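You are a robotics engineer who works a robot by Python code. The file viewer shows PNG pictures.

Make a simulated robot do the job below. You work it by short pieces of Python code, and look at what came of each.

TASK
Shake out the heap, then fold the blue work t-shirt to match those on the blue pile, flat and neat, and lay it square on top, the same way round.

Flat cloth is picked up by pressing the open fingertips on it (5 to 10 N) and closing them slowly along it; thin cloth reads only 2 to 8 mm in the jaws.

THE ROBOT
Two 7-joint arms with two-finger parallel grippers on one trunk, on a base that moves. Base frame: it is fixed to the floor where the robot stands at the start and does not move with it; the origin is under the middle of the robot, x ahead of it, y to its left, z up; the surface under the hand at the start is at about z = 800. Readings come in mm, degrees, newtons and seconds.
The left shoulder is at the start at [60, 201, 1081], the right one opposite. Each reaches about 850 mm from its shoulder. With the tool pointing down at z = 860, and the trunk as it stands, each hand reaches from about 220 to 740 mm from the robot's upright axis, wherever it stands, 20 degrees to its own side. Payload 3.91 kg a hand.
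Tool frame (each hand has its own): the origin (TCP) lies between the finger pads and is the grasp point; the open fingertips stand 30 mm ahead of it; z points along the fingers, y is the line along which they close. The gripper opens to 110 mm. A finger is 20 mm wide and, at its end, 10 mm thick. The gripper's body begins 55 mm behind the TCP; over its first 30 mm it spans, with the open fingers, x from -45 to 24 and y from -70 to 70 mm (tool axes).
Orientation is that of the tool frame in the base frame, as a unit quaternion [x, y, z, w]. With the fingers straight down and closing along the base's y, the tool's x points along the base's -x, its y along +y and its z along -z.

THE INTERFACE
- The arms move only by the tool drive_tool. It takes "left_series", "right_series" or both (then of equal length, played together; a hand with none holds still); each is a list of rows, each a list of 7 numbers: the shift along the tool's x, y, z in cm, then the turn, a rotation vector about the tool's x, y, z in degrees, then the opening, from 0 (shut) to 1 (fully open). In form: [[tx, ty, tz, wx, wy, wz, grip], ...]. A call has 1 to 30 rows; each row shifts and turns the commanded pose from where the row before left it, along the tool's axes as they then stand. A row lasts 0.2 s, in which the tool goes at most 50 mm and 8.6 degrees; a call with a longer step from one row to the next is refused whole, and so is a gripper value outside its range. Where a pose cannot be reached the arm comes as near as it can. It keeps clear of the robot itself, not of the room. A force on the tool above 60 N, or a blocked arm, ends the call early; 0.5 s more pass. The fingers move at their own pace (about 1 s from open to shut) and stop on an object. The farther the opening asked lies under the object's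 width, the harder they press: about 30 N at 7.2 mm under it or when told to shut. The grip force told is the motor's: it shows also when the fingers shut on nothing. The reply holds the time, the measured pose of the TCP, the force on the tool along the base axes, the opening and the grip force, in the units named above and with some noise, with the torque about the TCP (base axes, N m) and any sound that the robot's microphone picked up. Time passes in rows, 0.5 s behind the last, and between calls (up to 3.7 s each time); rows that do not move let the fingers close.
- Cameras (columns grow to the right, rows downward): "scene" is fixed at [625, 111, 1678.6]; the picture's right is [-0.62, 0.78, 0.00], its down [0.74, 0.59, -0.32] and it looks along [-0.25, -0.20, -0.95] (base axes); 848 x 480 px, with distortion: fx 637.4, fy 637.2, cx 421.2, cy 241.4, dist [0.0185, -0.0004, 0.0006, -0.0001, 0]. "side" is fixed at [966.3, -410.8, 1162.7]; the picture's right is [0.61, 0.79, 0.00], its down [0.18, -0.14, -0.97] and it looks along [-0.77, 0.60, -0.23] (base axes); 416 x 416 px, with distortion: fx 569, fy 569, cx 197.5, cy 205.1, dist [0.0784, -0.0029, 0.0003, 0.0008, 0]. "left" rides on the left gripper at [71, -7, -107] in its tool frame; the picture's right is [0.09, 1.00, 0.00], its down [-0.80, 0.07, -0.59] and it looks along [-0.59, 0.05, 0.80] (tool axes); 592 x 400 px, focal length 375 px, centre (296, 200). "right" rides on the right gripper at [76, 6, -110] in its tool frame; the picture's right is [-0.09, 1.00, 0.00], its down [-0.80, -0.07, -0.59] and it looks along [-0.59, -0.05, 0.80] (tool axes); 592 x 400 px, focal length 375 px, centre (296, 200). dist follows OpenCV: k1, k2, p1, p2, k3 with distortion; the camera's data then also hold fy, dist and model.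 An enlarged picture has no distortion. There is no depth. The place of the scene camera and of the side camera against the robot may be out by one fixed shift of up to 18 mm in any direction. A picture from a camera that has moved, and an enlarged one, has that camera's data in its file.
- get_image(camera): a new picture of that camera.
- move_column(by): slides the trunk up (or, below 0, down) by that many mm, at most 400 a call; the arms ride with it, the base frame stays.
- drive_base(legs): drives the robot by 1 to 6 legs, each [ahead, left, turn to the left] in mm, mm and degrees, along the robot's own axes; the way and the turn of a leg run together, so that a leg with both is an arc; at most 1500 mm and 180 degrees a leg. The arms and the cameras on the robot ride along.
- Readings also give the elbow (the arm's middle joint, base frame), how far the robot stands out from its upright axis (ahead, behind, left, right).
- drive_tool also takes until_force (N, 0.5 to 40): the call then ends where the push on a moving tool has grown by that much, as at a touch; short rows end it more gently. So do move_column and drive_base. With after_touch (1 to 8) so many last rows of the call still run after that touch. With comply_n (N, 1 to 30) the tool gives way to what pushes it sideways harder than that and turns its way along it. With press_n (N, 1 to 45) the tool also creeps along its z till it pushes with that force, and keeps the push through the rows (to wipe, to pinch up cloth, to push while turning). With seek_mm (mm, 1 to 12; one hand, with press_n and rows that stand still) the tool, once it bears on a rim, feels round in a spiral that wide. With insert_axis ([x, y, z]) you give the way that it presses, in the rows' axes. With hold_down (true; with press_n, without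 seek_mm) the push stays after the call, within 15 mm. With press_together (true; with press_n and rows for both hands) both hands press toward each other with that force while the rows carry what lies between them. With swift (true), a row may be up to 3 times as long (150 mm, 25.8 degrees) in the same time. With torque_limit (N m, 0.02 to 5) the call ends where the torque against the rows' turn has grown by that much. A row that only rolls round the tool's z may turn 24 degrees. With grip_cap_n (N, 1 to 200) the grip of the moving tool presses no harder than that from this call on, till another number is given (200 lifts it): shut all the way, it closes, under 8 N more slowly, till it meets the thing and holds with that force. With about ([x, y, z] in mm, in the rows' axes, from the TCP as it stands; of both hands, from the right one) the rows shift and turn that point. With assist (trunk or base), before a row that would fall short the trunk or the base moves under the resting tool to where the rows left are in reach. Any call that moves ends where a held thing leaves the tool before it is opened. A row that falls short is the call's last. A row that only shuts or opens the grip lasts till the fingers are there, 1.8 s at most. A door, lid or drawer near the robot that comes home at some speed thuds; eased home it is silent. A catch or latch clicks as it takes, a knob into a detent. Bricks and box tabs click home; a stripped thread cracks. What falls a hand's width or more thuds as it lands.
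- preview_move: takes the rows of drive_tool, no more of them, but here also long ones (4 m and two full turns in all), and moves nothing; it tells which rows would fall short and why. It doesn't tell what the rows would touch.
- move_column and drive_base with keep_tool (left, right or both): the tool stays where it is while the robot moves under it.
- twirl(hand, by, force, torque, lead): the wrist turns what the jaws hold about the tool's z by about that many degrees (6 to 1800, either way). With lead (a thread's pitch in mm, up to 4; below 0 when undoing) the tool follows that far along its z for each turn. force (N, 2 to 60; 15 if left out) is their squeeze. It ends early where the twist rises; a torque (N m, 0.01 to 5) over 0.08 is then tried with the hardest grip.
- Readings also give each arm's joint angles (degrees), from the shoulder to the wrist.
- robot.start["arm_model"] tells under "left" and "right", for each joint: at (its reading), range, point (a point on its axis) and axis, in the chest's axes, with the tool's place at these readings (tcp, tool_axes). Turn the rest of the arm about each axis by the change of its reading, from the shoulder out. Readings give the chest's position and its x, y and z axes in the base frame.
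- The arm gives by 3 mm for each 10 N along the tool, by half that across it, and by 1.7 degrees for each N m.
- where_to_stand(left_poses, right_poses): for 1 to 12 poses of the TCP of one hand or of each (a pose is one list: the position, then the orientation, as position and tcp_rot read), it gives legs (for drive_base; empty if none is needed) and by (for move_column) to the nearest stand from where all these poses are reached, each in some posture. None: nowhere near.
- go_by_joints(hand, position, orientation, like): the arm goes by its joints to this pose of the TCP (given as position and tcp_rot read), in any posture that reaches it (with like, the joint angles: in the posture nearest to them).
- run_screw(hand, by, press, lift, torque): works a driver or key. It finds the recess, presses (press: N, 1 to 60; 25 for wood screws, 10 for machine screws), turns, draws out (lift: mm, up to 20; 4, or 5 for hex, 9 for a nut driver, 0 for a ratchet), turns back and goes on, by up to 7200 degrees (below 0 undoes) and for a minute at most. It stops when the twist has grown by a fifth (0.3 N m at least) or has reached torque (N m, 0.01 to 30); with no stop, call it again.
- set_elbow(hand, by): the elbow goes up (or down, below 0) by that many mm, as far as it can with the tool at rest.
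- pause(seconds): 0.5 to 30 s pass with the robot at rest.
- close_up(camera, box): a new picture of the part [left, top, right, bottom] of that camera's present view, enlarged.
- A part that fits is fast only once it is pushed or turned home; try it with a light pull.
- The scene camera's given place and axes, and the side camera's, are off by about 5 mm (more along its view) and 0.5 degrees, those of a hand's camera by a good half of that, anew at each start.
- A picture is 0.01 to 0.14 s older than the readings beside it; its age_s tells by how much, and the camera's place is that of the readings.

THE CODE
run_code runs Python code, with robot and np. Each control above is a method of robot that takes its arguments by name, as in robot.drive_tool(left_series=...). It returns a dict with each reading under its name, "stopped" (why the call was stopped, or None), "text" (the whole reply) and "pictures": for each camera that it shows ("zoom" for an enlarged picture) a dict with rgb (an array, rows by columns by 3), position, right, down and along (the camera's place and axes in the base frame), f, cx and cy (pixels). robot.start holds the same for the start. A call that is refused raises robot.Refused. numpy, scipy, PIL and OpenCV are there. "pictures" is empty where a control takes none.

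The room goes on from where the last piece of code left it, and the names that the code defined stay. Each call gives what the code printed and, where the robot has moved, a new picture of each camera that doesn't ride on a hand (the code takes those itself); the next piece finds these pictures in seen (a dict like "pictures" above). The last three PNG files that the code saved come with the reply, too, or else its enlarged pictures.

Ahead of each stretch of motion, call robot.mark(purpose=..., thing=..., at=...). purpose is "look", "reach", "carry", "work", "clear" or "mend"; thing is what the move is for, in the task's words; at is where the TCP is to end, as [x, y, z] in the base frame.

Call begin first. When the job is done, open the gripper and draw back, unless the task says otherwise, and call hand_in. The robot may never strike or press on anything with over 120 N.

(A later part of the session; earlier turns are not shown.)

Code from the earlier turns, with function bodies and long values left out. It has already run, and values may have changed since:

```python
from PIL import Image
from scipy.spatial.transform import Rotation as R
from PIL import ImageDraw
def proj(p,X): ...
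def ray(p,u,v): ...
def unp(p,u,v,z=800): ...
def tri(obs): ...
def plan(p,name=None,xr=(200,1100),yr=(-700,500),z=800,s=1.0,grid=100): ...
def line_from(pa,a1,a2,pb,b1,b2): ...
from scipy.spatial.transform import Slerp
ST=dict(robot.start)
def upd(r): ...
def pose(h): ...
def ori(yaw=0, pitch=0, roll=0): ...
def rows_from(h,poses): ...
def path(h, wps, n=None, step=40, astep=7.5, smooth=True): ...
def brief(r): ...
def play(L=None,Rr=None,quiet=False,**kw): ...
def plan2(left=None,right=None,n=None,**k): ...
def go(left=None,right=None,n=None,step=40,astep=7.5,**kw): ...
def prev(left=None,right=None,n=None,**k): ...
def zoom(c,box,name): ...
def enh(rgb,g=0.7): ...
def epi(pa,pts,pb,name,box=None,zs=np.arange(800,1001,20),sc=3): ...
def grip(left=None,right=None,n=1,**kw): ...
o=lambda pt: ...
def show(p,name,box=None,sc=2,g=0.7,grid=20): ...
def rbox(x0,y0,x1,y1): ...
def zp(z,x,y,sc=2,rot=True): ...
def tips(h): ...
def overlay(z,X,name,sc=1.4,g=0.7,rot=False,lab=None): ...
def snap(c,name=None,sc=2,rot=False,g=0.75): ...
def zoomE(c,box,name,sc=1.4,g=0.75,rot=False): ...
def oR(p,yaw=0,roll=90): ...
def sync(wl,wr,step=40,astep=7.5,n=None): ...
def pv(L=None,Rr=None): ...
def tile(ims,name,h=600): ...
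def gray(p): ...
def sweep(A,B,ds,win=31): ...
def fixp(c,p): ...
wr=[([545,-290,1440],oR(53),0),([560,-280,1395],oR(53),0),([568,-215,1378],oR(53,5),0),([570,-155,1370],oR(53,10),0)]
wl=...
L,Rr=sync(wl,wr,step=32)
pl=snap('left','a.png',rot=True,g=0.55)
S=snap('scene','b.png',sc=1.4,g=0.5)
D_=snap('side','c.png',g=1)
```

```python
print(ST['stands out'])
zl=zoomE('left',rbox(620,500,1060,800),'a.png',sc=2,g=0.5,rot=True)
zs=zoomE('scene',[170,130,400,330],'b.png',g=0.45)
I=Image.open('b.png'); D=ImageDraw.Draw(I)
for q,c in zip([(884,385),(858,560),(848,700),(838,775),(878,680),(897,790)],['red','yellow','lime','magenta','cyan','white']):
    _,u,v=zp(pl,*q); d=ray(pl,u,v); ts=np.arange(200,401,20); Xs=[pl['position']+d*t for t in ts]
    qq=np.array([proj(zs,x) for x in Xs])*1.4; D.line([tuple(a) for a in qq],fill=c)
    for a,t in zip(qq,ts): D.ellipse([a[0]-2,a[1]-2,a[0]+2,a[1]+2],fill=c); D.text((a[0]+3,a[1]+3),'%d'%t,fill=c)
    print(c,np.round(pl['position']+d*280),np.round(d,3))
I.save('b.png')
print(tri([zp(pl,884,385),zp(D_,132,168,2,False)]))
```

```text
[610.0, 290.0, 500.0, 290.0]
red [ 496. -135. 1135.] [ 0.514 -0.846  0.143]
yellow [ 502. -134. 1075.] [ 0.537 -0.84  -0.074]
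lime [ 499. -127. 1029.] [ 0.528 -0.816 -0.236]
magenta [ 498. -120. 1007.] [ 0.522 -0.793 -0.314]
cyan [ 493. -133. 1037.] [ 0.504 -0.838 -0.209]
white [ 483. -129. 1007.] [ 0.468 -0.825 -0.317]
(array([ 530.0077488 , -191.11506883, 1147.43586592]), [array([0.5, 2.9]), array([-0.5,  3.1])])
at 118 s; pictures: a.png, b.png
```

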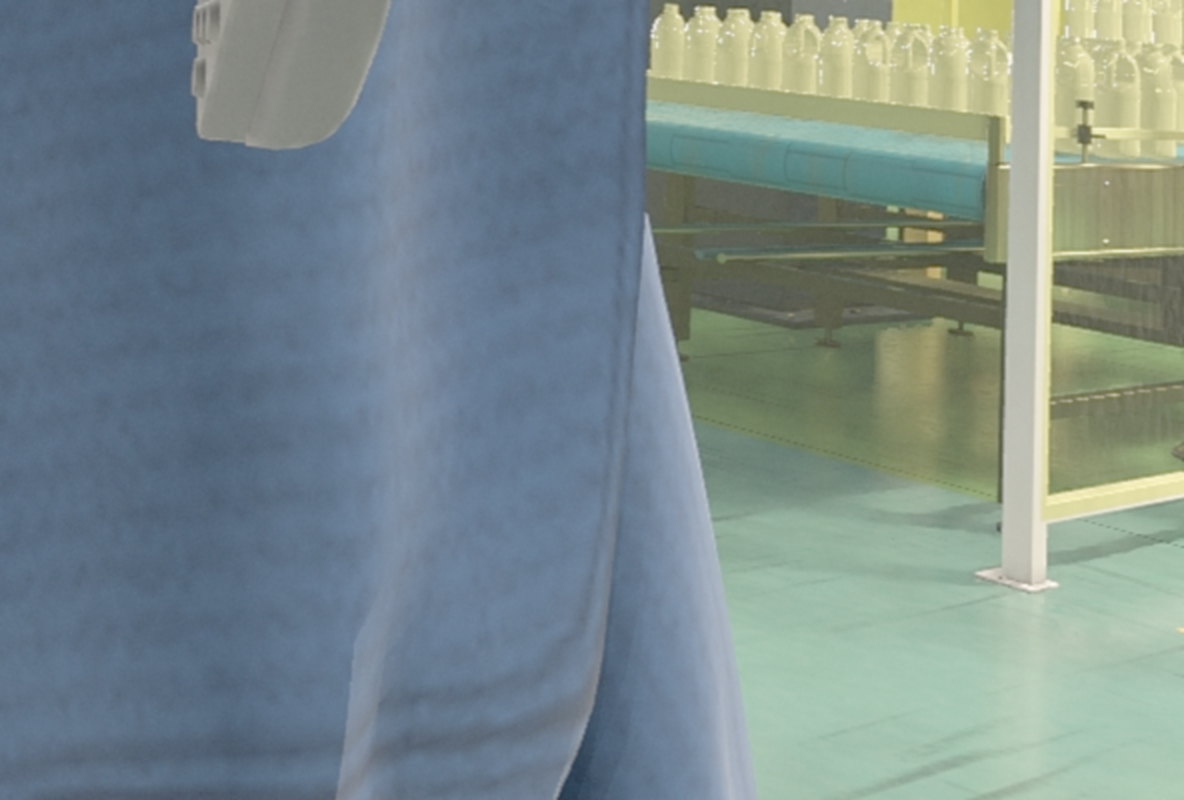

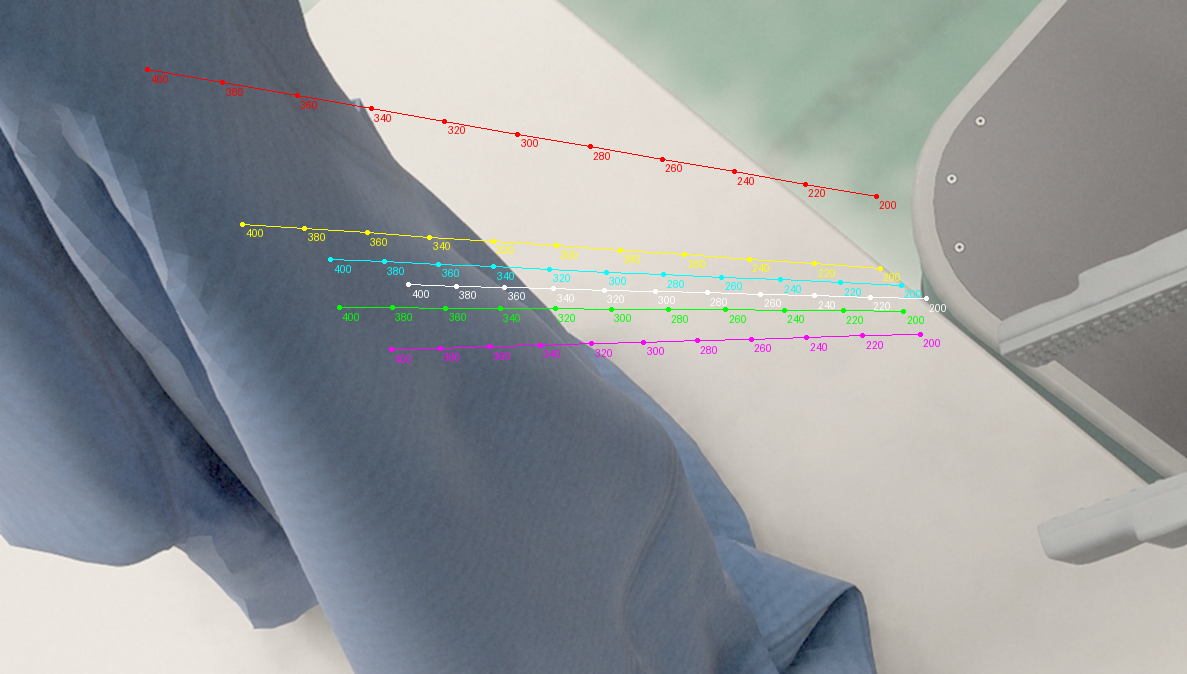

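```python
robot.mark(purpose='mend',thing='left elbow (clear of the wall rail)',at=pose('left')[0].tolist())
r=upd(robot.set_elbow(hand='left',by=70)); brief(r); print(ST['stands out'])
wr=[([560,-240,1450],oR(55,5),0),([555,-350,1480],oR(56,0),0),([565,-375,1410],oR(53,0),0),([572,-360,1345],oR(48,0),0),([575,-250,1335],oR(45,8),0),([575,-140,1330],oR(45,15),0)]
wl=[([450,15,1100],ori(-35,59),0.4),([445,5,1095],ori(-30,58),0.4),([440,-5,1090],ori(-25,57),0.4),([437,-15,1085],ori(-20,56),0.4),([433,-28,1080],ori(-14,56),0.4),([430,-40,1075],ori(-8,56),0.4)]
L,Rr=sync(wl,wr,step=28); print(len(L)); pv(L,Rr)
```

```text
t 120.5 stop=None
 left p=[ 454.6   25.3 1105.3] z=[ 0.66 -0.55 -0.5 ] y=[0.64 0.77 0.  ] F=[-0.1, 0.1, 0.5] gap=49.3 j=[38, 4, 35, 125, 70, 23, -112] el=[72.0, 198.0, 1393.0]
 right p=[ 571.2 -154.5 1369.6] z=[ 0.79  0.13 -0.6 ] y=[-0.59 -0.1  -0.8 ] F=[-0.4, 0.1, -1.9] gap=2.5 j=[105, -52, 81, 60, -130, -63, 75] el=[124.0, -161.0, 1364.0]
[610.0, 290.0, 400.0, 290.0]
22
every row is in reach
at 121 s; pictures: scene, side
```

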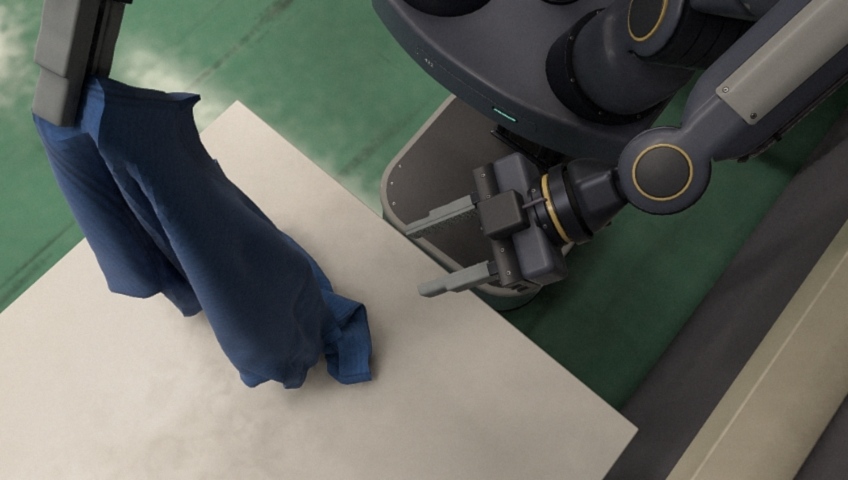

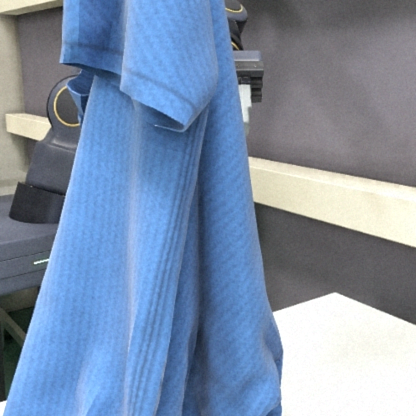

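```python
robot.mark(purpose='mend',thing='blue work t-shirt (part the shoulder from the body)',at=[575,-140,1330])
play(L,Rr); print(ST['stands out'])
```

```text
t 126.9 stop=None
 left p=[ 429.6  -39.7 1075.2] z=[ 0.82 -0.12 -0.56] y=[ 0.14  0.99 -0.  ] F=[0.5, 0.2, 0.1] gap=45.4 j=[32, 26, 72, 136, 67, -56, -76] el=[184.0, 247.0, 1339.0]
 right p=[ 574.7 -139.2 1330.5] z=[ 0.68  0.19 -0.71] y=[-0.68 -0.19 -0.71] F=[-0.4, 0.2, -1.8] gap=2.5 j=[109, -52, 87, 58, -130, -68, 72] el=[143.0, -166.0, 1361.0]
[610.0, 290.0, 460.0, 290.0]
at 127 s; pictures: scene, side
```

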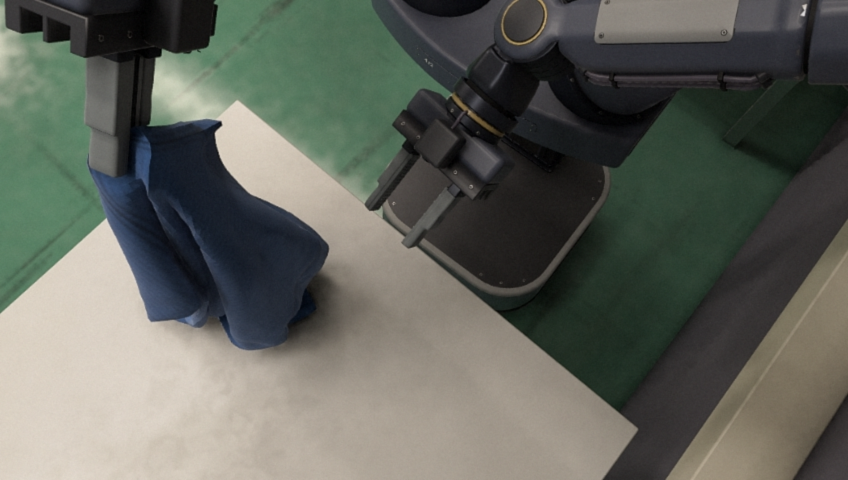

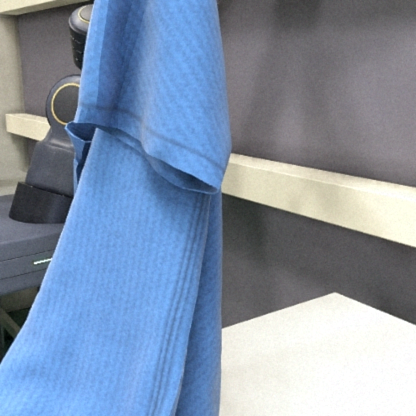

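```python
pl=snap('left','a.png',rot=True,g=0.55); S=snap('scene','b.png',sc=1.4,g=0.5); D_=snap('side','c.png',g=1)
```

```text
at 129 s; pictures: a.png, b.png, c.png
```

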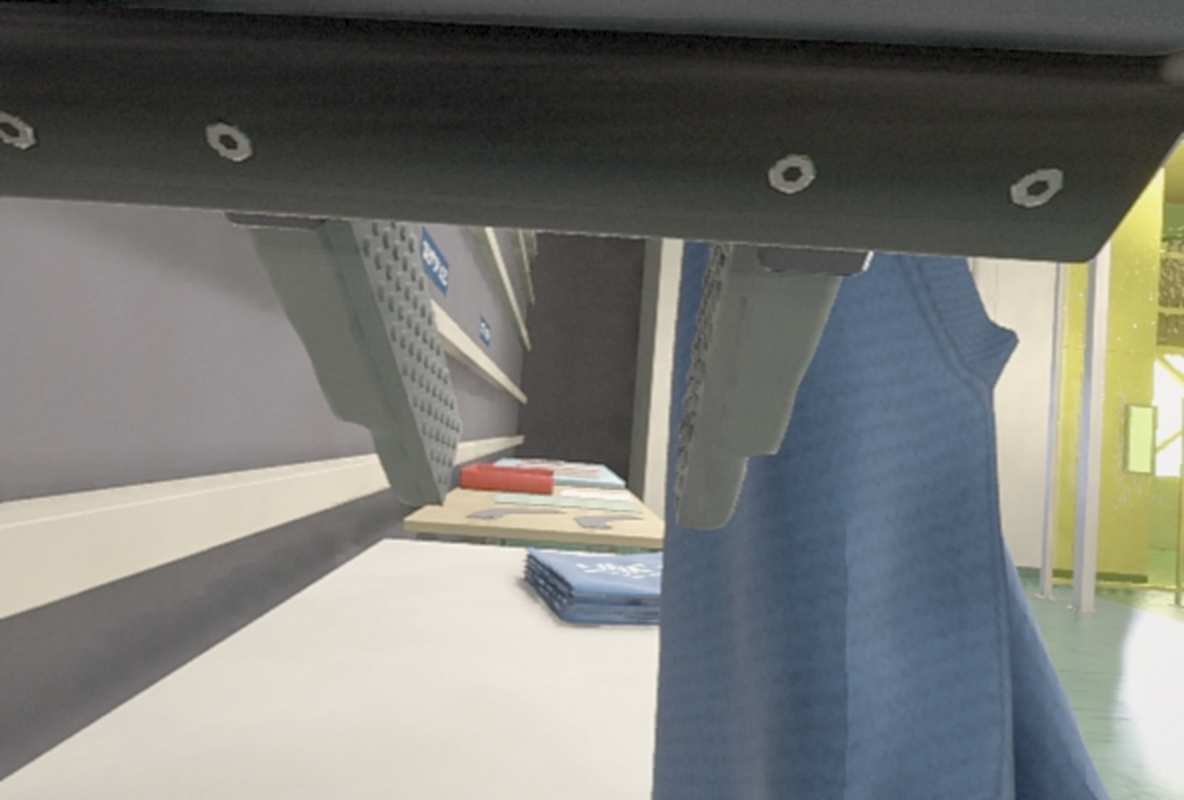

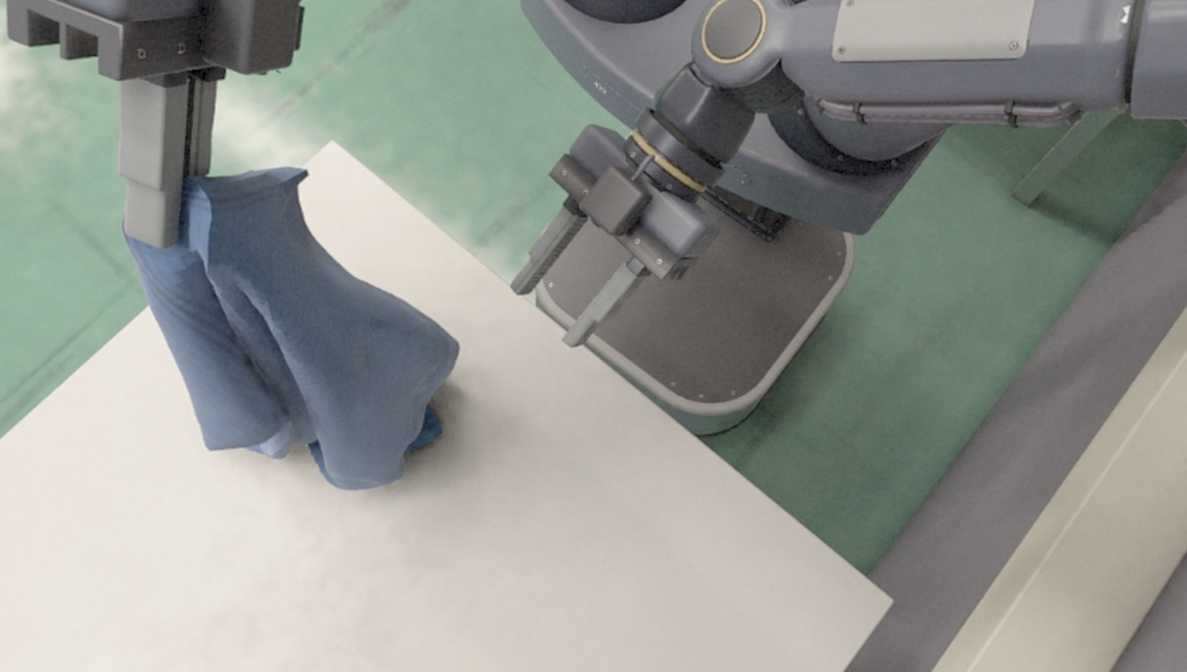

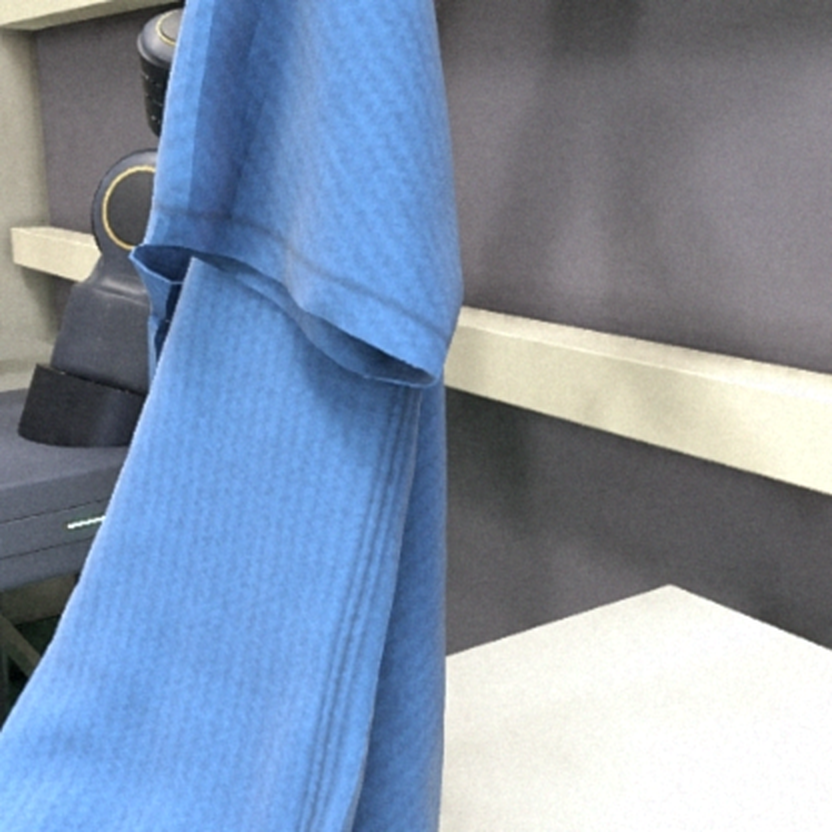

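```python
wr=[([565,-65,1325],oR(56,-18),0)]
wl=[([405,-95,1055],ori(15,55),0.35)]
L,Rr=sync(wl,wr,step=22,astep=5); print(len(L)); pv(L,Rr)
robot.mark(purpose='mend',thing='blue work t-shirt (part the shoulder from the body)',at=[565,-65,1325])
play(L,Rr); print(ST['stands out'])
```

```text
8
every row is in reach
t 131.2 stop=None
 left p=[ 405.5  -95.7 1054.7] z=[ 0.79  0.22 -0.58] y=[-0.27  0.96  0.  ] F=[0.6, 0.1, -0.4] gap=39.2 j=[-5, 45, 58, 126, 78, -94, -54] el=[293.0, 133.0, 1313.0]
 right p=[ 565.5  -65.2 1323.9] z=[ 0.79 -0.26 -0.56] y=[-0.53  0.18 -0.83] F=[-0.2, 0.4, -1.8] gap=2.5 j=[105, -74, 70, 49, -138, -72, 117] el=[142.0, -71.0, 1275.0]
[600.0, 290.0, 340.0, 290.0]
at 131 s; pictures: scene, side
```

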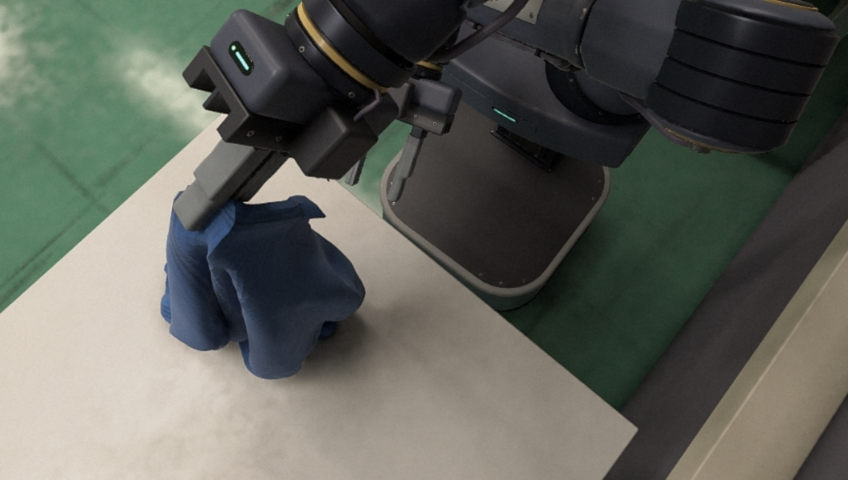

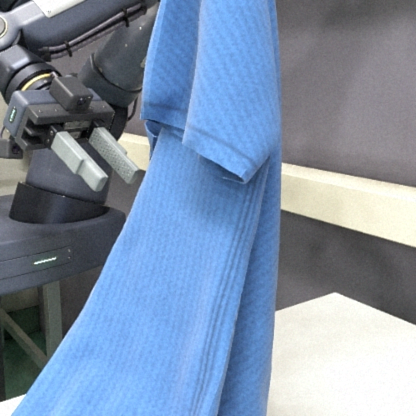

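```python
pl=snap('left','a.png',rot=True,g=0.55); S=snap('scene','b.png',sc=1.4,g=0.5); D_=snap('side','c.png',g=1)
```

```text
at 133 s; pictures: a.png, b.png, c.png
```

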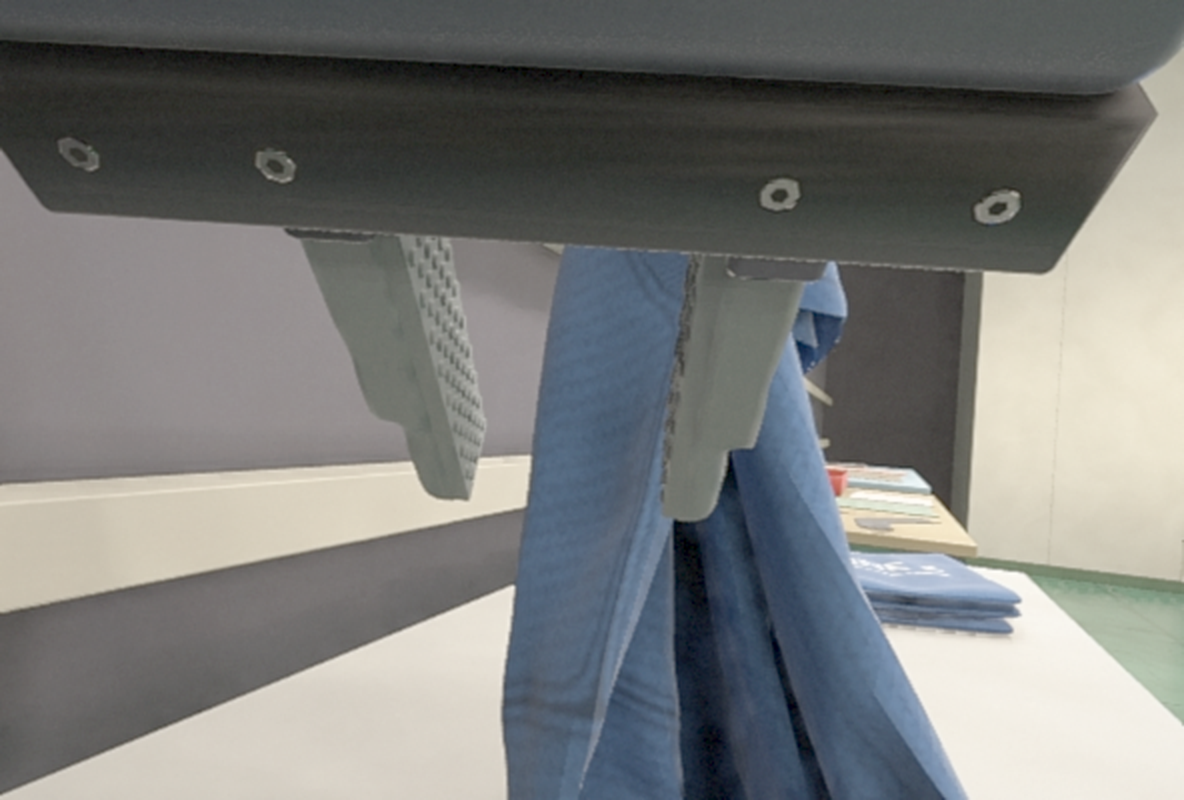

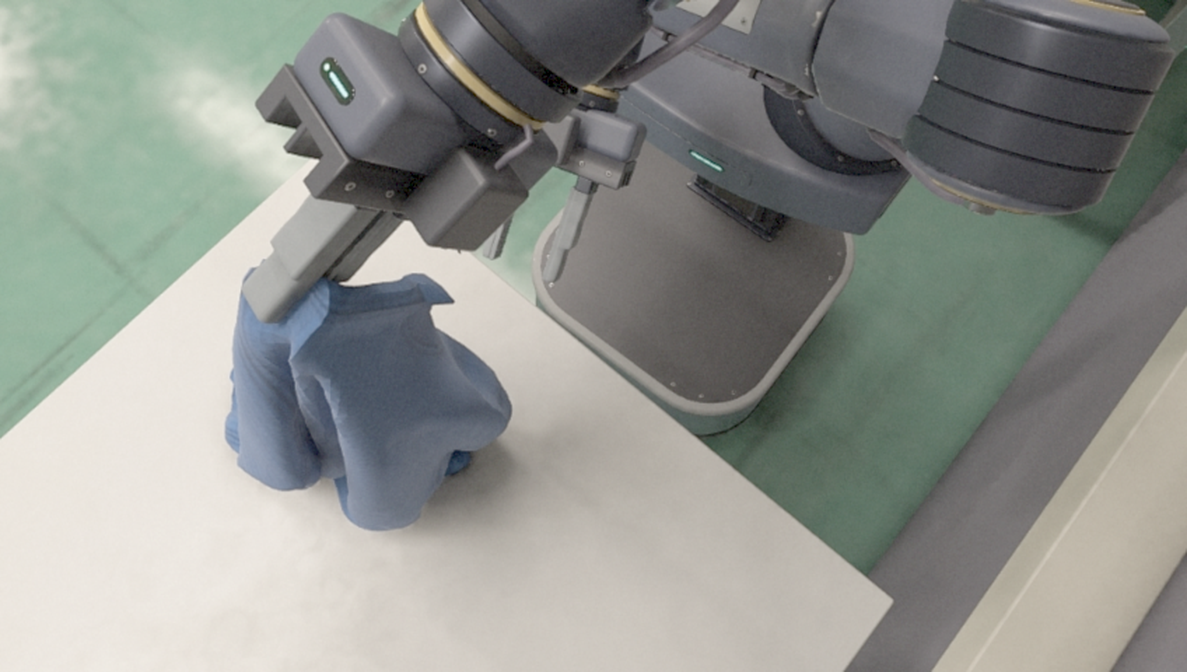

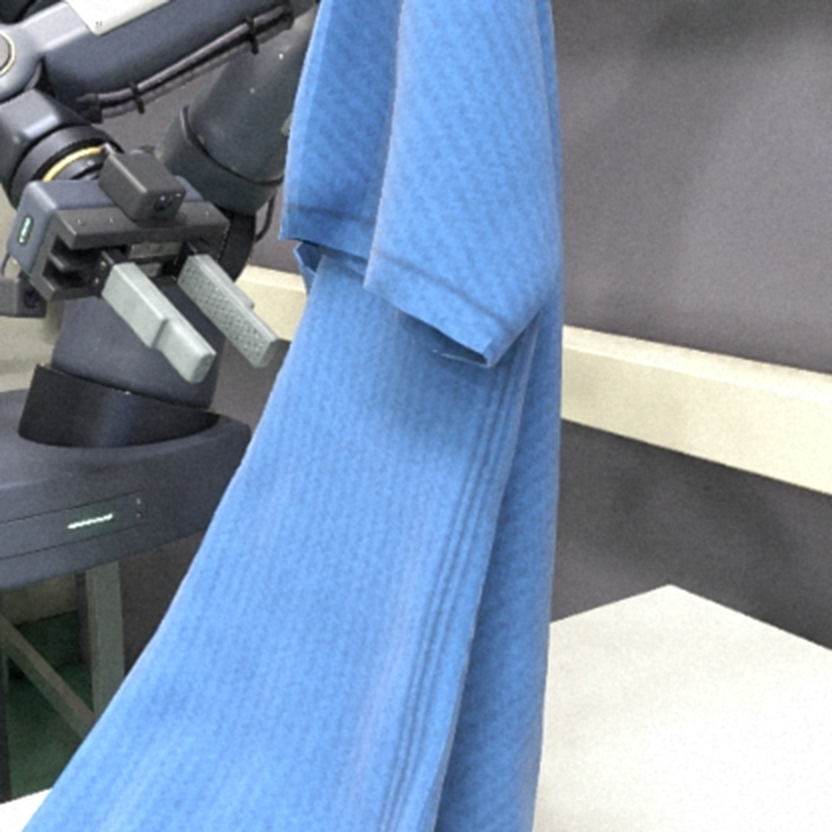

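```python
zl=zoomE('left',rbox(400,500,840,800),'a.png',sc=2,g=0.5,rot=True)
zs=zoomE('scene',[250,190,430,350],'b.png',g=0.45)
I=Image.open('b.png'); D=ImageDraw.Draw(I)
for q,c in zip([(660,520),(622,625),(600,700),(504,710),(512,625),(678,720),(800,660)],['red','yellow','lime','magenta','cyan','white','orange']):
    _,u,v=zp(pl,*q); d=ray(pl,u,v); ts=np.arange(180,341,20); Xs=[pl['position']+d*t for t in ts]
    qq=np.array([proj(zs,x) for x in Xs])*1.4; D.line([tuple(a) for a in qq],fill=c)
    for a,t in zip(qq,ts): D.ellipse([a[0]-2,a[1]-2,a[0]+2,a[1]+2],fill=c); D.text((a[0]+3,a[1]+3),'%d'%t,fill=c)
    print(c,np.round(pl['position']+d*260),np.round(d,3))
I.save('b.png')
```

```text
red [ 523.  -86. 1017.] [ 0.968  0.21  -0.134]
yellow [514. -78. 982.] [ 0.932  0.242 -0.268]
lime [506. -74. 960.] [ 0.9    0.255 -0.354]
magenta [494. -46. 955.] [ 0.855  0.363 -0.371]
cyan [502. -43. 980.] [ 0.885  0.374 -0.276]
white [510. -99. 956.] [ 0.917  0.16  -0.366]
orange [ 521. -135.  978.] [ 0.959  0.023 -0.283]
at 133 s; pictures: a.png, b.png
```

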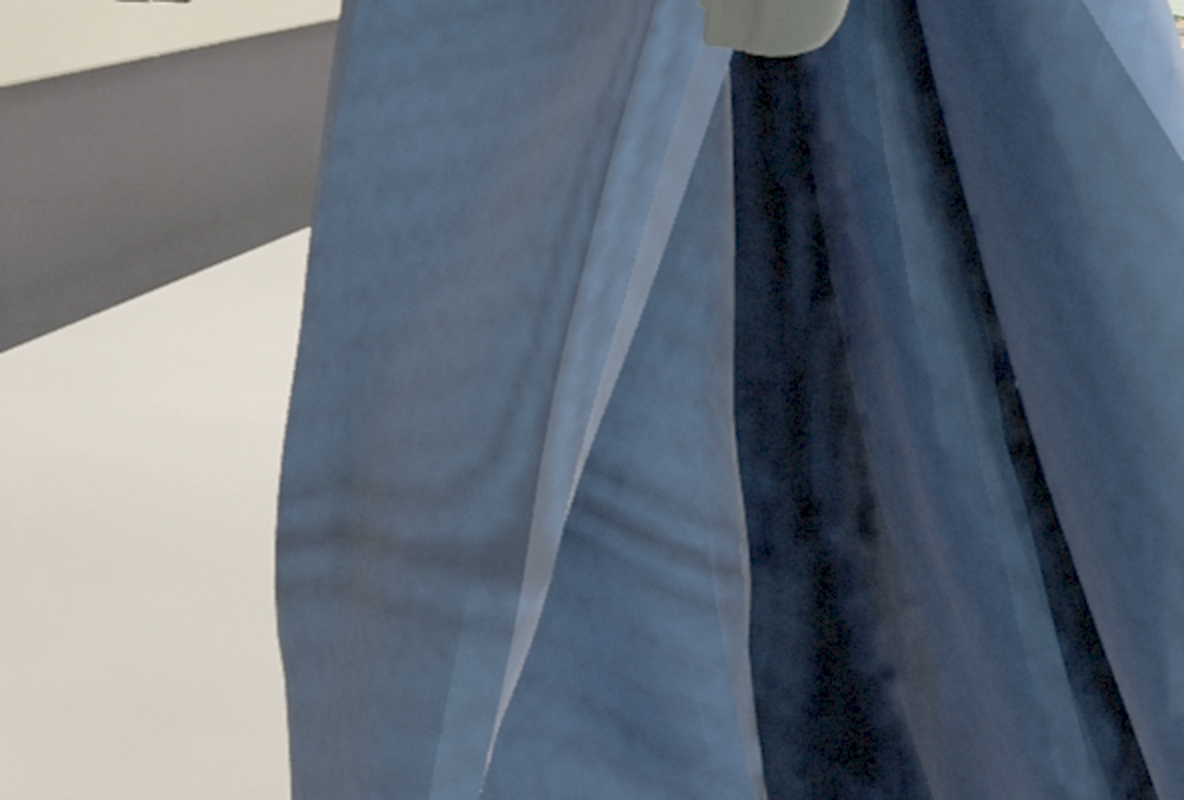

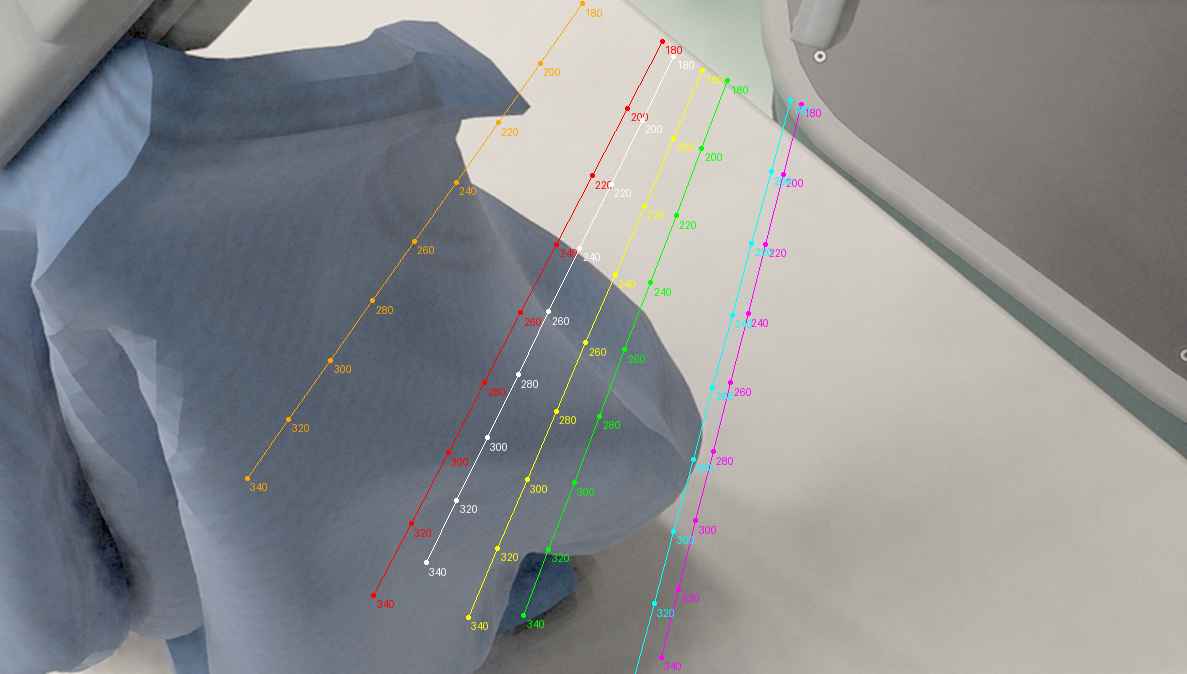

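```python
g=ori(28,60); tg=np.array([492,-81,1003.])
w=[(tg-g.apply([0,0,1])*45,g,0.42),(tg,g,0.42)]
r=prev(left=w)
if 'every row is in reach' in r['text']:
    robot.mark(purpose='reach',thing='blue work t-shirt (right shoulder)',at=tg.tolist())
    go(left=w,step=22)
    pl=snap('left','a.png',rot=True,g=0.55)
    zs=zoomE('scene',[280,190,430,330],'b.png',g=0.45)
```

```text
every row is in reach
t 134.1 stop=None
 left p=[ 492.9  -80.  1002.7] z=[ 0.77  0.41 -0.49] y=[-0.47  0.88 -0.  ] F=[0.4, -0.2, -0.2] gap=46.2 j=[-8, 55, 40, 112, 68, -94, -48] el=[331.0, 96.0, 1276.0]
 right p=[ 565.9  -65.4 1323.6] z=[ 0.79 -0.26 -0.56] y=[-0.53  0.17 -0.83] F=[-0.2, 0.5, -1.8] gap=2.5 j=[105, -74, 70, 49, -138, -71, 117] el=[141.0, -70.0, 1276.0]
at 135 s; pictures: scene, side, a.png, b.png
```

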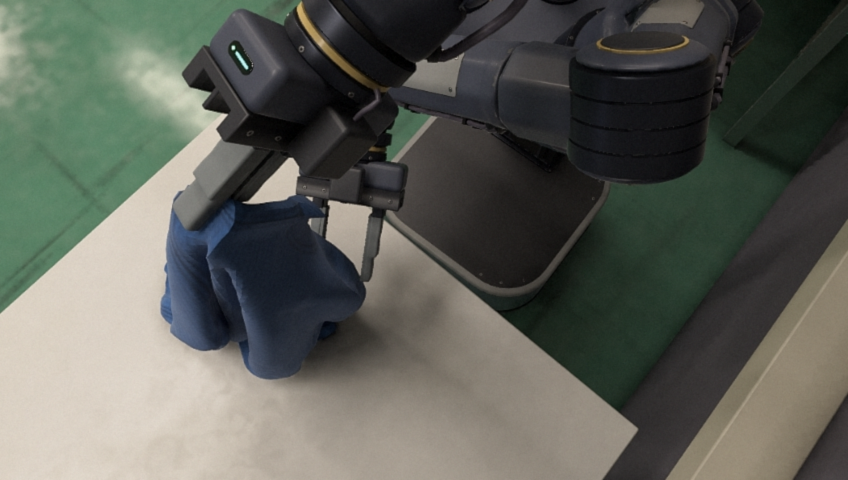

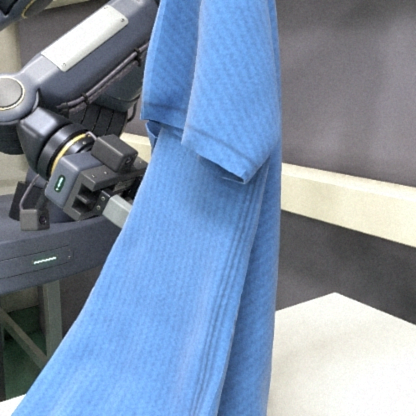

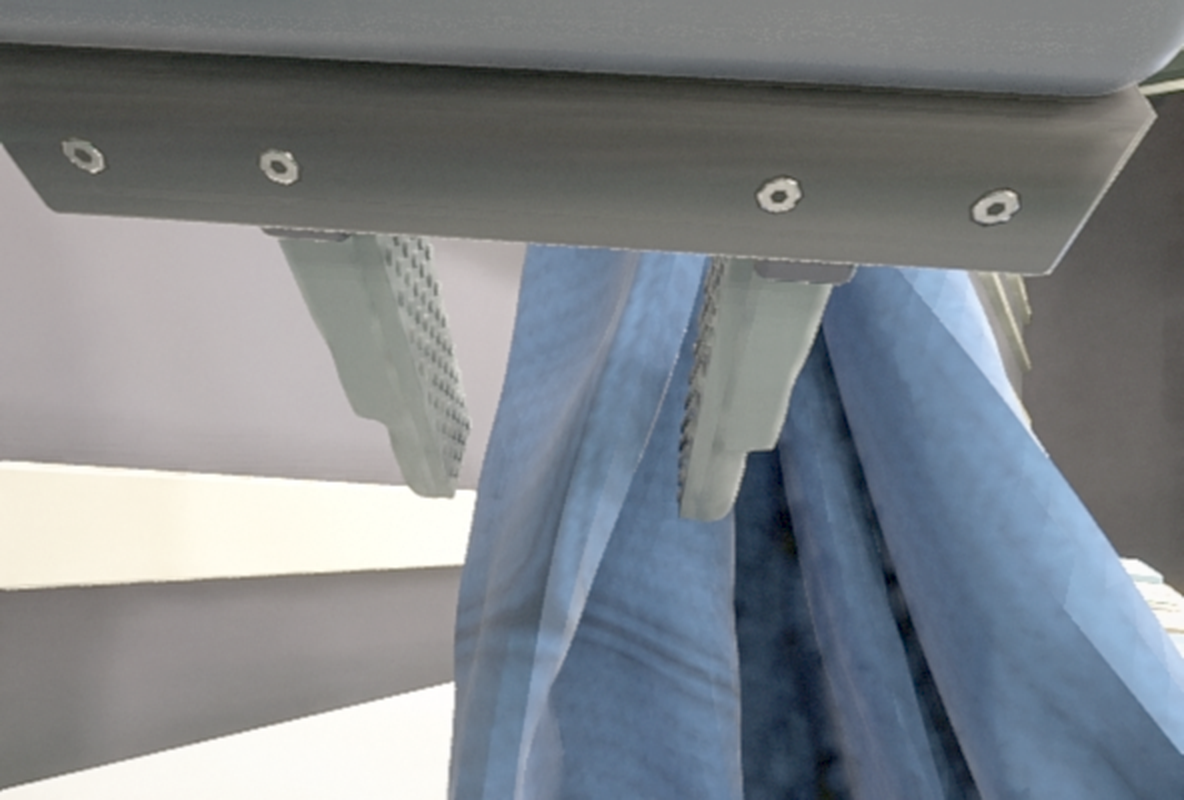

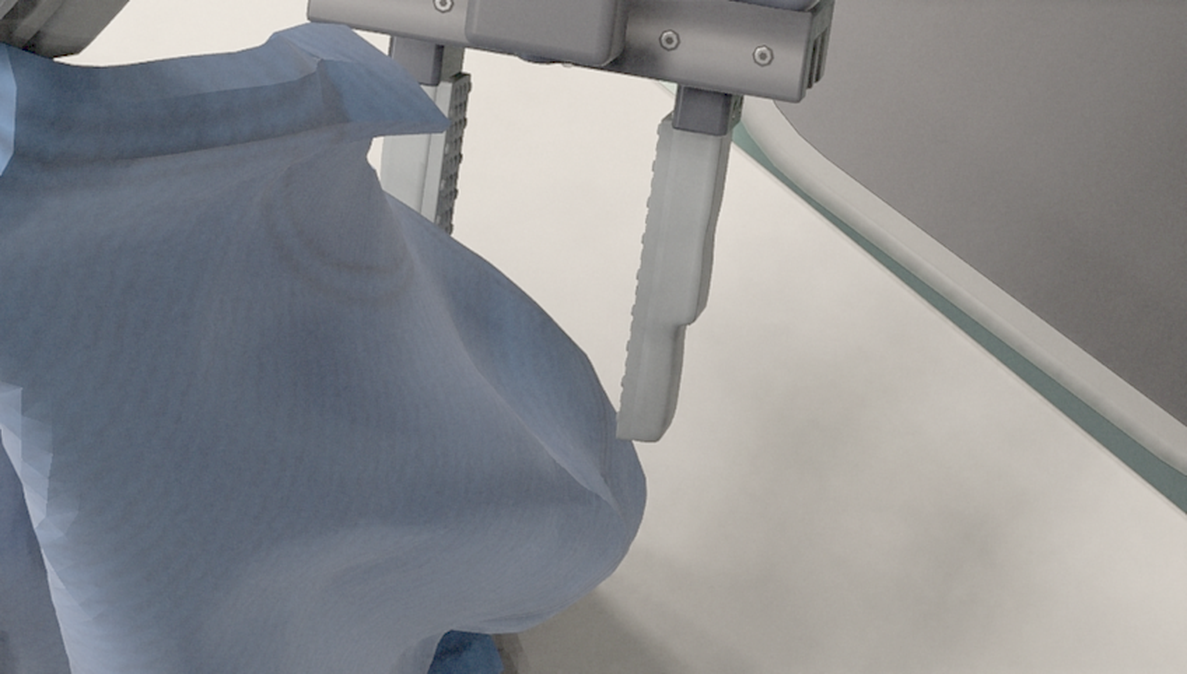

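```python
p_,r_=pose('left')
for a,b in [((530,565),(545,635)),((745,562),(735,693))]:
    X,e=tri([zp(zl,*a),zp(pl,*b)]); print(np.round(X),np.round(r_.inv().apply(X-p_)),e)
I=Image.open('b.png'); D=ImageDraw.Draw(I)
for q,c in zip([(625,400),(590,500),(560,600)],['red','yellow','lime']):
    _,u,v=zp(pl,*q); d=ray(pl,u,v); ts=np.arange(110,191,10); Xs=[pl['position']+d*t for t in ts]
    qq=np.array([proj(zs,x) for x in Xs])*1.4; D.line([tuple(a) for a in qq],fill=c)
    for a,x in zip(qq,Xs): D.ellipse([a[0]-2,a[1]-2,a[0]+2,a[1]+2],fill=c); D.text((a[0]+3,a[1]+3),'%d,%d'%tuple(r_.inv().apply(x-p_)[[0,2]]),fill=c)
for x in tips('left'):
    a=proj(zs,x)*1.4; D.ellipse([a[0]-3,a[1]-3,a[0]+3,a[1]+3],fill='white')
I.save('b.png')
```

```text
[493. -76. 959.] [36.  4. 24.] [array([ 3.7, -6. ]), array([-2.7,  3.4])]
[566. -88. 937.] [ 27. -41.  85.] [array([ 1.9, -2.2]), array([-1.2,  1.2])]
at 135 s; pictures: b.png
```

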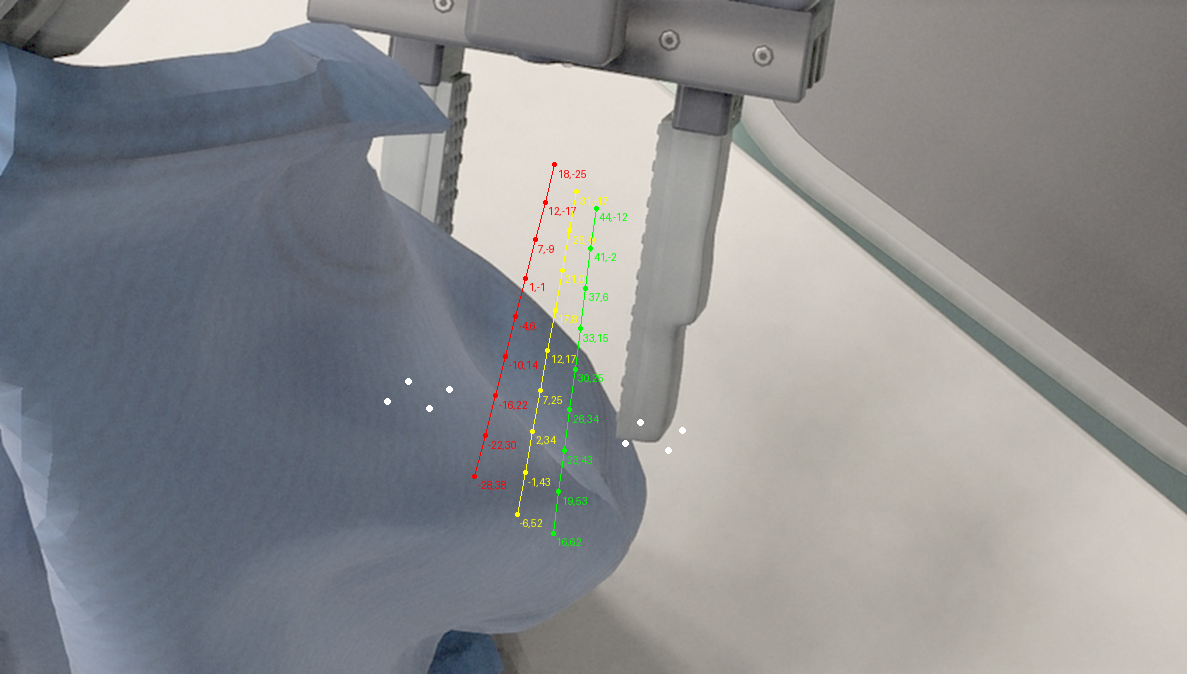

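```python
grip(left=0)
pl0=pose('left')[0]; pr0=pose('right')[0]; d0=pl0-pr0; print(d0,np.linalg.norm(d0))
a0=np.arctan2(d0[1],-d0[2]); r0=np.hypot(d0[1],d0[2])
wl=[];wr=[]
for k in range(1,7):
    s=k/6; a=a0+(np.pi/2-a0)*s; rr=r0+(335-r0)*s
    Rr=pr0+(np.array([515,-302,1490])-pr0)*s
    L=Rr+np.array([d0[0]*(1-s)-15*np.sin(np.pi*s),rr*np.sin(a),-rr*np.cos(a)])
    wl.append((L,oR(60-7*s,28*(1-s),-90*s),0)); wr.append((Rr,oR(56-3*s,-18*(1-s)),0))
L,Rr=sync(wl,wr,step=32); print(len(L)); pv(L,Rr)
```

```text
t 135.6 stop=None
 left p=[ 492.4  -80.8 1002.7] z=[ 0.77  0.41 -0.5 ] y=[-0.47  0.88 -0.01] F=[0.6, -0.1, -0.2] gap=2.5 j=[-9, 55, 40, 112, 68, -94, -48] el=[331.0, 96.0, 1277.0]
 right p=[ 565.7  -65.5 1323.8] z=[ 0.79 -0.26 -0.56] y=[-0.53  0.17 -0.83] F=[-0.1, 0.5, -1.7] gap=2.5 j=[105, -74, 70, 49, -138, -71, 117] el=[141.0, -70.0, 1276.0]
[ -73.3  -15.3 -321.1] 329.71531659903206
18
left hand would fall short: row 11, 12, 13, 14, 15, 16, 17, 18 (row 11: joint 7 at its end (1 is at the shoulder); short by 30.0 mm and 5.0 degrees; another posture of the arm reaches the last pose; with assist the robot looks for a place from which the rows are in reach)
at 136 s; pictures: scene, side
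```

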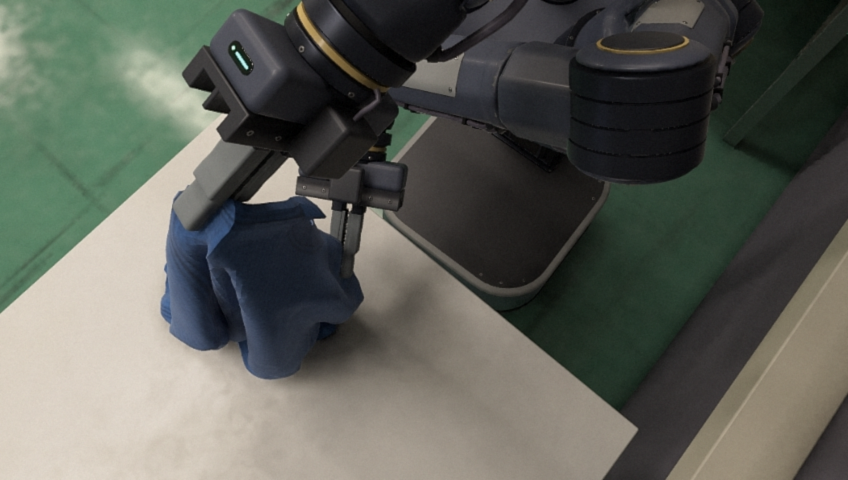

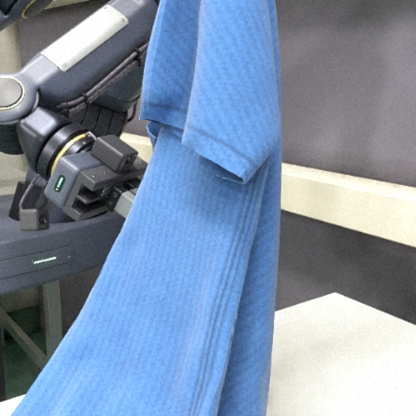

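```python
AM=robot.start['arm_model']
def fk(h,q):
    m=AM[h]; Rm=np.eye(3); t=np.zeros(3); pts=[];axs=[]
    for i in range(7):
        a=Rm@np.array(m['axis'][i]); p=Rm@np.array(m['point'][i])+t; pts.append(p); axs.append(a)
        Q=R.from_rotvec(a/np.linalg.norm(a)*np.radians(q[i]-m['at'][i])).as_matrix(); Rm=Q@Rm; t=Q@(t-p)+p
    C=np.array(ST['chest axes']).T; c=np.array(ST['chest position'])
    return C@(Rm@np.array(m['tcp'])+t)+c, R.from_matrix(C@Rm@np.array(m['tool_axes']).T), np.array(pts)@C.T+c, np.array(axs)@C.T
def simik(h,poses,q=None,sub=6,show=True):
    q=np.array(ST[h+'_joint angles'] if q is None else q,float); out=[]; p0,r0=fk(h,q)[:2]; lim=np.array(AM[h]['range'])
    for (p1,r1,_) in poses:
        sl=Slerp([0,1],R.concatenate([r0,r1]))
        for s in np.linspace(0,1,sub+1)[1:]:
            for it in range(2):
                p,r,pts,axs=fk(h,q); e=np.r_[(p0+(p1-p0)*s-p)/300,(sl(s)*r.inv()).as_rotvec()]
                J=np.vstack([np.cross(axs,p-pts).T/300,axs.T])
                q=q+np.degrees(J.T@np.linalg.solve(J@J.T+1e-4*np.eye(6),e))
        p0,r0=p1,r1; out.append((q.copy(),fk(h,q)[2][3]))
        if show: print(np.round(q).astype(int),np.round(out[-1][1]))
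    return out
print(fk('left',ST['left_joint angles'])[0],fk('left',ST['left_joint angles'])[2][3])
simik('left',L)
```

```text
[ 491.17438704  -80.77711713 1003.24076723] [ 331.88605263   96.90980663 1275.90901874]
[ -6  50  40 115  68 -90 -56] [ 316.  120. 1292.]
[ -2  45  41 118  68 -86 -65] [ 296.  142. 1309.]
[  1  39  42 121  70 -80 -75] [ 270.  164. 1327.]
[  5  32  44 122  72 -75 -86] [ 237.  182. 1345.]
[  9  25  46 122  75 -68 -98] [ 200.  196. 1361.]
[  12   19   47  121   80  -62 -111] [ 163.  202. 1374.]
[  16   12   48  119   87  -55 -125] [ 127.  203. 1385.]
[  19    7   49  115   95  -50 -141] [  98.  199. 1392.]
[  21    4   50  111  104  -48 -156] [  78.  194. 1396.]
[  22    1   50  107  112  -47 -172] [  63.  189. 1398.]
[  22    0   49  101  120  -49 -186] [  56.  186. 1399.]
[  22    0   50   95  124  -52 -197] [  59.  187. 1399.]
[  21    2   51   88  127  -57 -207] [  66.  190. 1398.]
[  19    4   53   81  128  -62 -216] [  79.  193. 1396.]
[  15    8   55   73  125  -69 -223] [ 101.  196. 1392.]
[   9   12   56   64  121  -76 -229] [ 127.  195. 1388.]
[   1   17   57   54  116  -84 -237] [ 156.  184. 1384.]
[  -9   22   55   41  110  -91 -246] [ 183.  159. 1382.]
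at 136 s; pictures: none, as the robot has not moved
```

```python
def mk(yaws,rolls,pits):
    wl=[];wr=[]
    for k in range(1,7):
        s=k/6; a=a0+(np.pi/2-a0)*s; rr=r0+(335-r0)*s
        Rr=pr0+(np.array([515,-302,1490])-pr0)*s
        L=Rr+np.array([d0[0]*(1-s)-5*np.sin(np.pi*s),rr*np.sin(a),-rr*np.cos(a)])
        wl.append((L,oR(pits[k-1],yaws[k-1],rolls[k-1]),0)); wr.append((Rr,oR(56-3*s,-18*(1-s)),0))
    return wl,wr
for yaws,rolls,pits in [([-10,-45,-50,-35,-18,0],[0,-5,-20,-45,-70,-90],[55,48,45,45,48,53]),([-10,-40,-45,-35,-18,0],[0,0,-15,-40,-70,-90],[50,38,32,35,45,53])]:
    wl,wr=mk(yaws,rolls,pits); L,Rr=sync(wl,wr,step=32); print(len(L)); pv(L,Rr); simik('left',L)
```

```text
24
every row is in reach
[ -4  51  41 117  65 -87 -52] [ 319.  124. 1288.]
[  0  46  42 121  61 -79 -56] [ 302.  152. 1300.]
[  6  42  44 124  58 -70 -61] [ 281.  178. 1310.]
[ 12  37  45 126  56 -60 -66] [ 256.  202. 1321.]
[ 18  32  47 127  54 -48 -71] [ 228.  221. 1331.]
[ 23  27  47 127  55 -36 -78] [ 200.  231. 1342.]
[ 26  23  45 125  59 -23 -88] [ 173.  231. 1355.]
[  22   17   36  122   73   -9 -108] [ 150.  217. 1371.]
[  41   20   55  119  122  -12 -166] [ 146.  252. 1352.]
[  55   29   73  115  130  -23 -184] [ 151.  297. 1314.]
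[  59   34   82  110  134  -34 -196] [ 154.  321. 1287.]
[  62   36   88  106  136  -43 -205] [ 152.  329. 1277.]
[  62   38   93  100  138  -51 -214] [ 153.  334. 1270.]
[  62   36   96   96  138  -57 -219] [ 151.  330. 1277.]
[  62   33   98   93  137  -60 -221] [ 146.  321. 1290.]
[  61   31  100   90  136  -62 -224] [ 141.  313. 1302.]
[  59   28  100   86  134  -65 -227] [ 139.  302. 1314.]
[  56   25   99   82  133  -68 -229] [ 138.  287. 1327.]
[  51   23   97   77  131  -71 -232] [ 139.  273. 1339.]
[  45   21   93   72  128  -74 -235] [ 143.  258. 1349.]
[  34   20   87   66  124  -79 -236] [ 153.  240. 1358.]
[  21   21   80   59  117  -84 -238] [ 169.  220. 1363.]
[   8   23   75   51  109  -90 -240] [ 186.  195. 1368.]
[  -5   25   69   41  100  -95 -245] [ 201.  163. 1373.]
23
left hand would fall short: row 12, 13, 14, 15, 16, 17, 18, 19, 20, 21, 22, 23 (row 12: joint 7 at its end (1 is at the shoulder); short by 32.0 mm and 8.0 degrees; another posture of the arm reaches the last pose; with assist the robot looks for a place from which the rows are in reach)
[ -4  51  41 116  66 -86 -53] [ 318.  125. 1288.]
[  1  46  43 120  64 -78 -58] [ 301.  154. 1300.]
[  6  41  45 123  62 -69 -64] [ 279.  181. 1311.]
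[ 13  37  47 124  62 -59 -71] [ 254.  204. 1321.]
[ 19  32  49 124  64 -47 -80] [ 227.  222. 1331.]
[ 23  27  49 123  72 -35 -93] [ 199.  231. 1343.]
[  27   23   50  120   90  -26 -116] [ 174.  234. 1353.]
[  36   23   57  116  112  -26 -146] [ 163.  251. 1347.]
[  46   27   68  112  125  -34 -167] [ 164.  277. 1327.]
[  50   31   76  107  131  -43 -180] [ 167.  295. 1309.]
[  52   32   81  101  134  -52 -191] [ 166.  300. 1304.]
[  52   32   84   96  136  -61 -200] [ 168.  301. 1302.]
[  51   32   87   91  137  -68 -207] [ 169.  299. 1304.]
[  51   30   89   87  136  -71 -213] [ 165.  294. 1310.]
[  50   29   91   83  136  -74 -218] [ 164.  290. 1315.]
[  48   28   92   79  134  -77 -223] [ 162.  283. 1322.]
[  46   26   92   76  132  -78 -226] [ 160.  274. 1331.]
[  43   24   92   72  129  -79 -230] [ 158.  265. 1339.]
[  39   23   91   69  127  -80 -235] [ 158.  255. 1346.]
[  30   22   86   63  122  -83 -236] [ 165.  238. 1354.]
[  19   22   81   57  116  -87 -238] [ 177.  217. 1361.]
[   8   23   75   50  108  -91 -241] [ 191.  193. 1367.]
[  -5   26   70   41   99  -95 -245] [ 203.  163. 1372.]
at 136 s; pictures: scene, side
```

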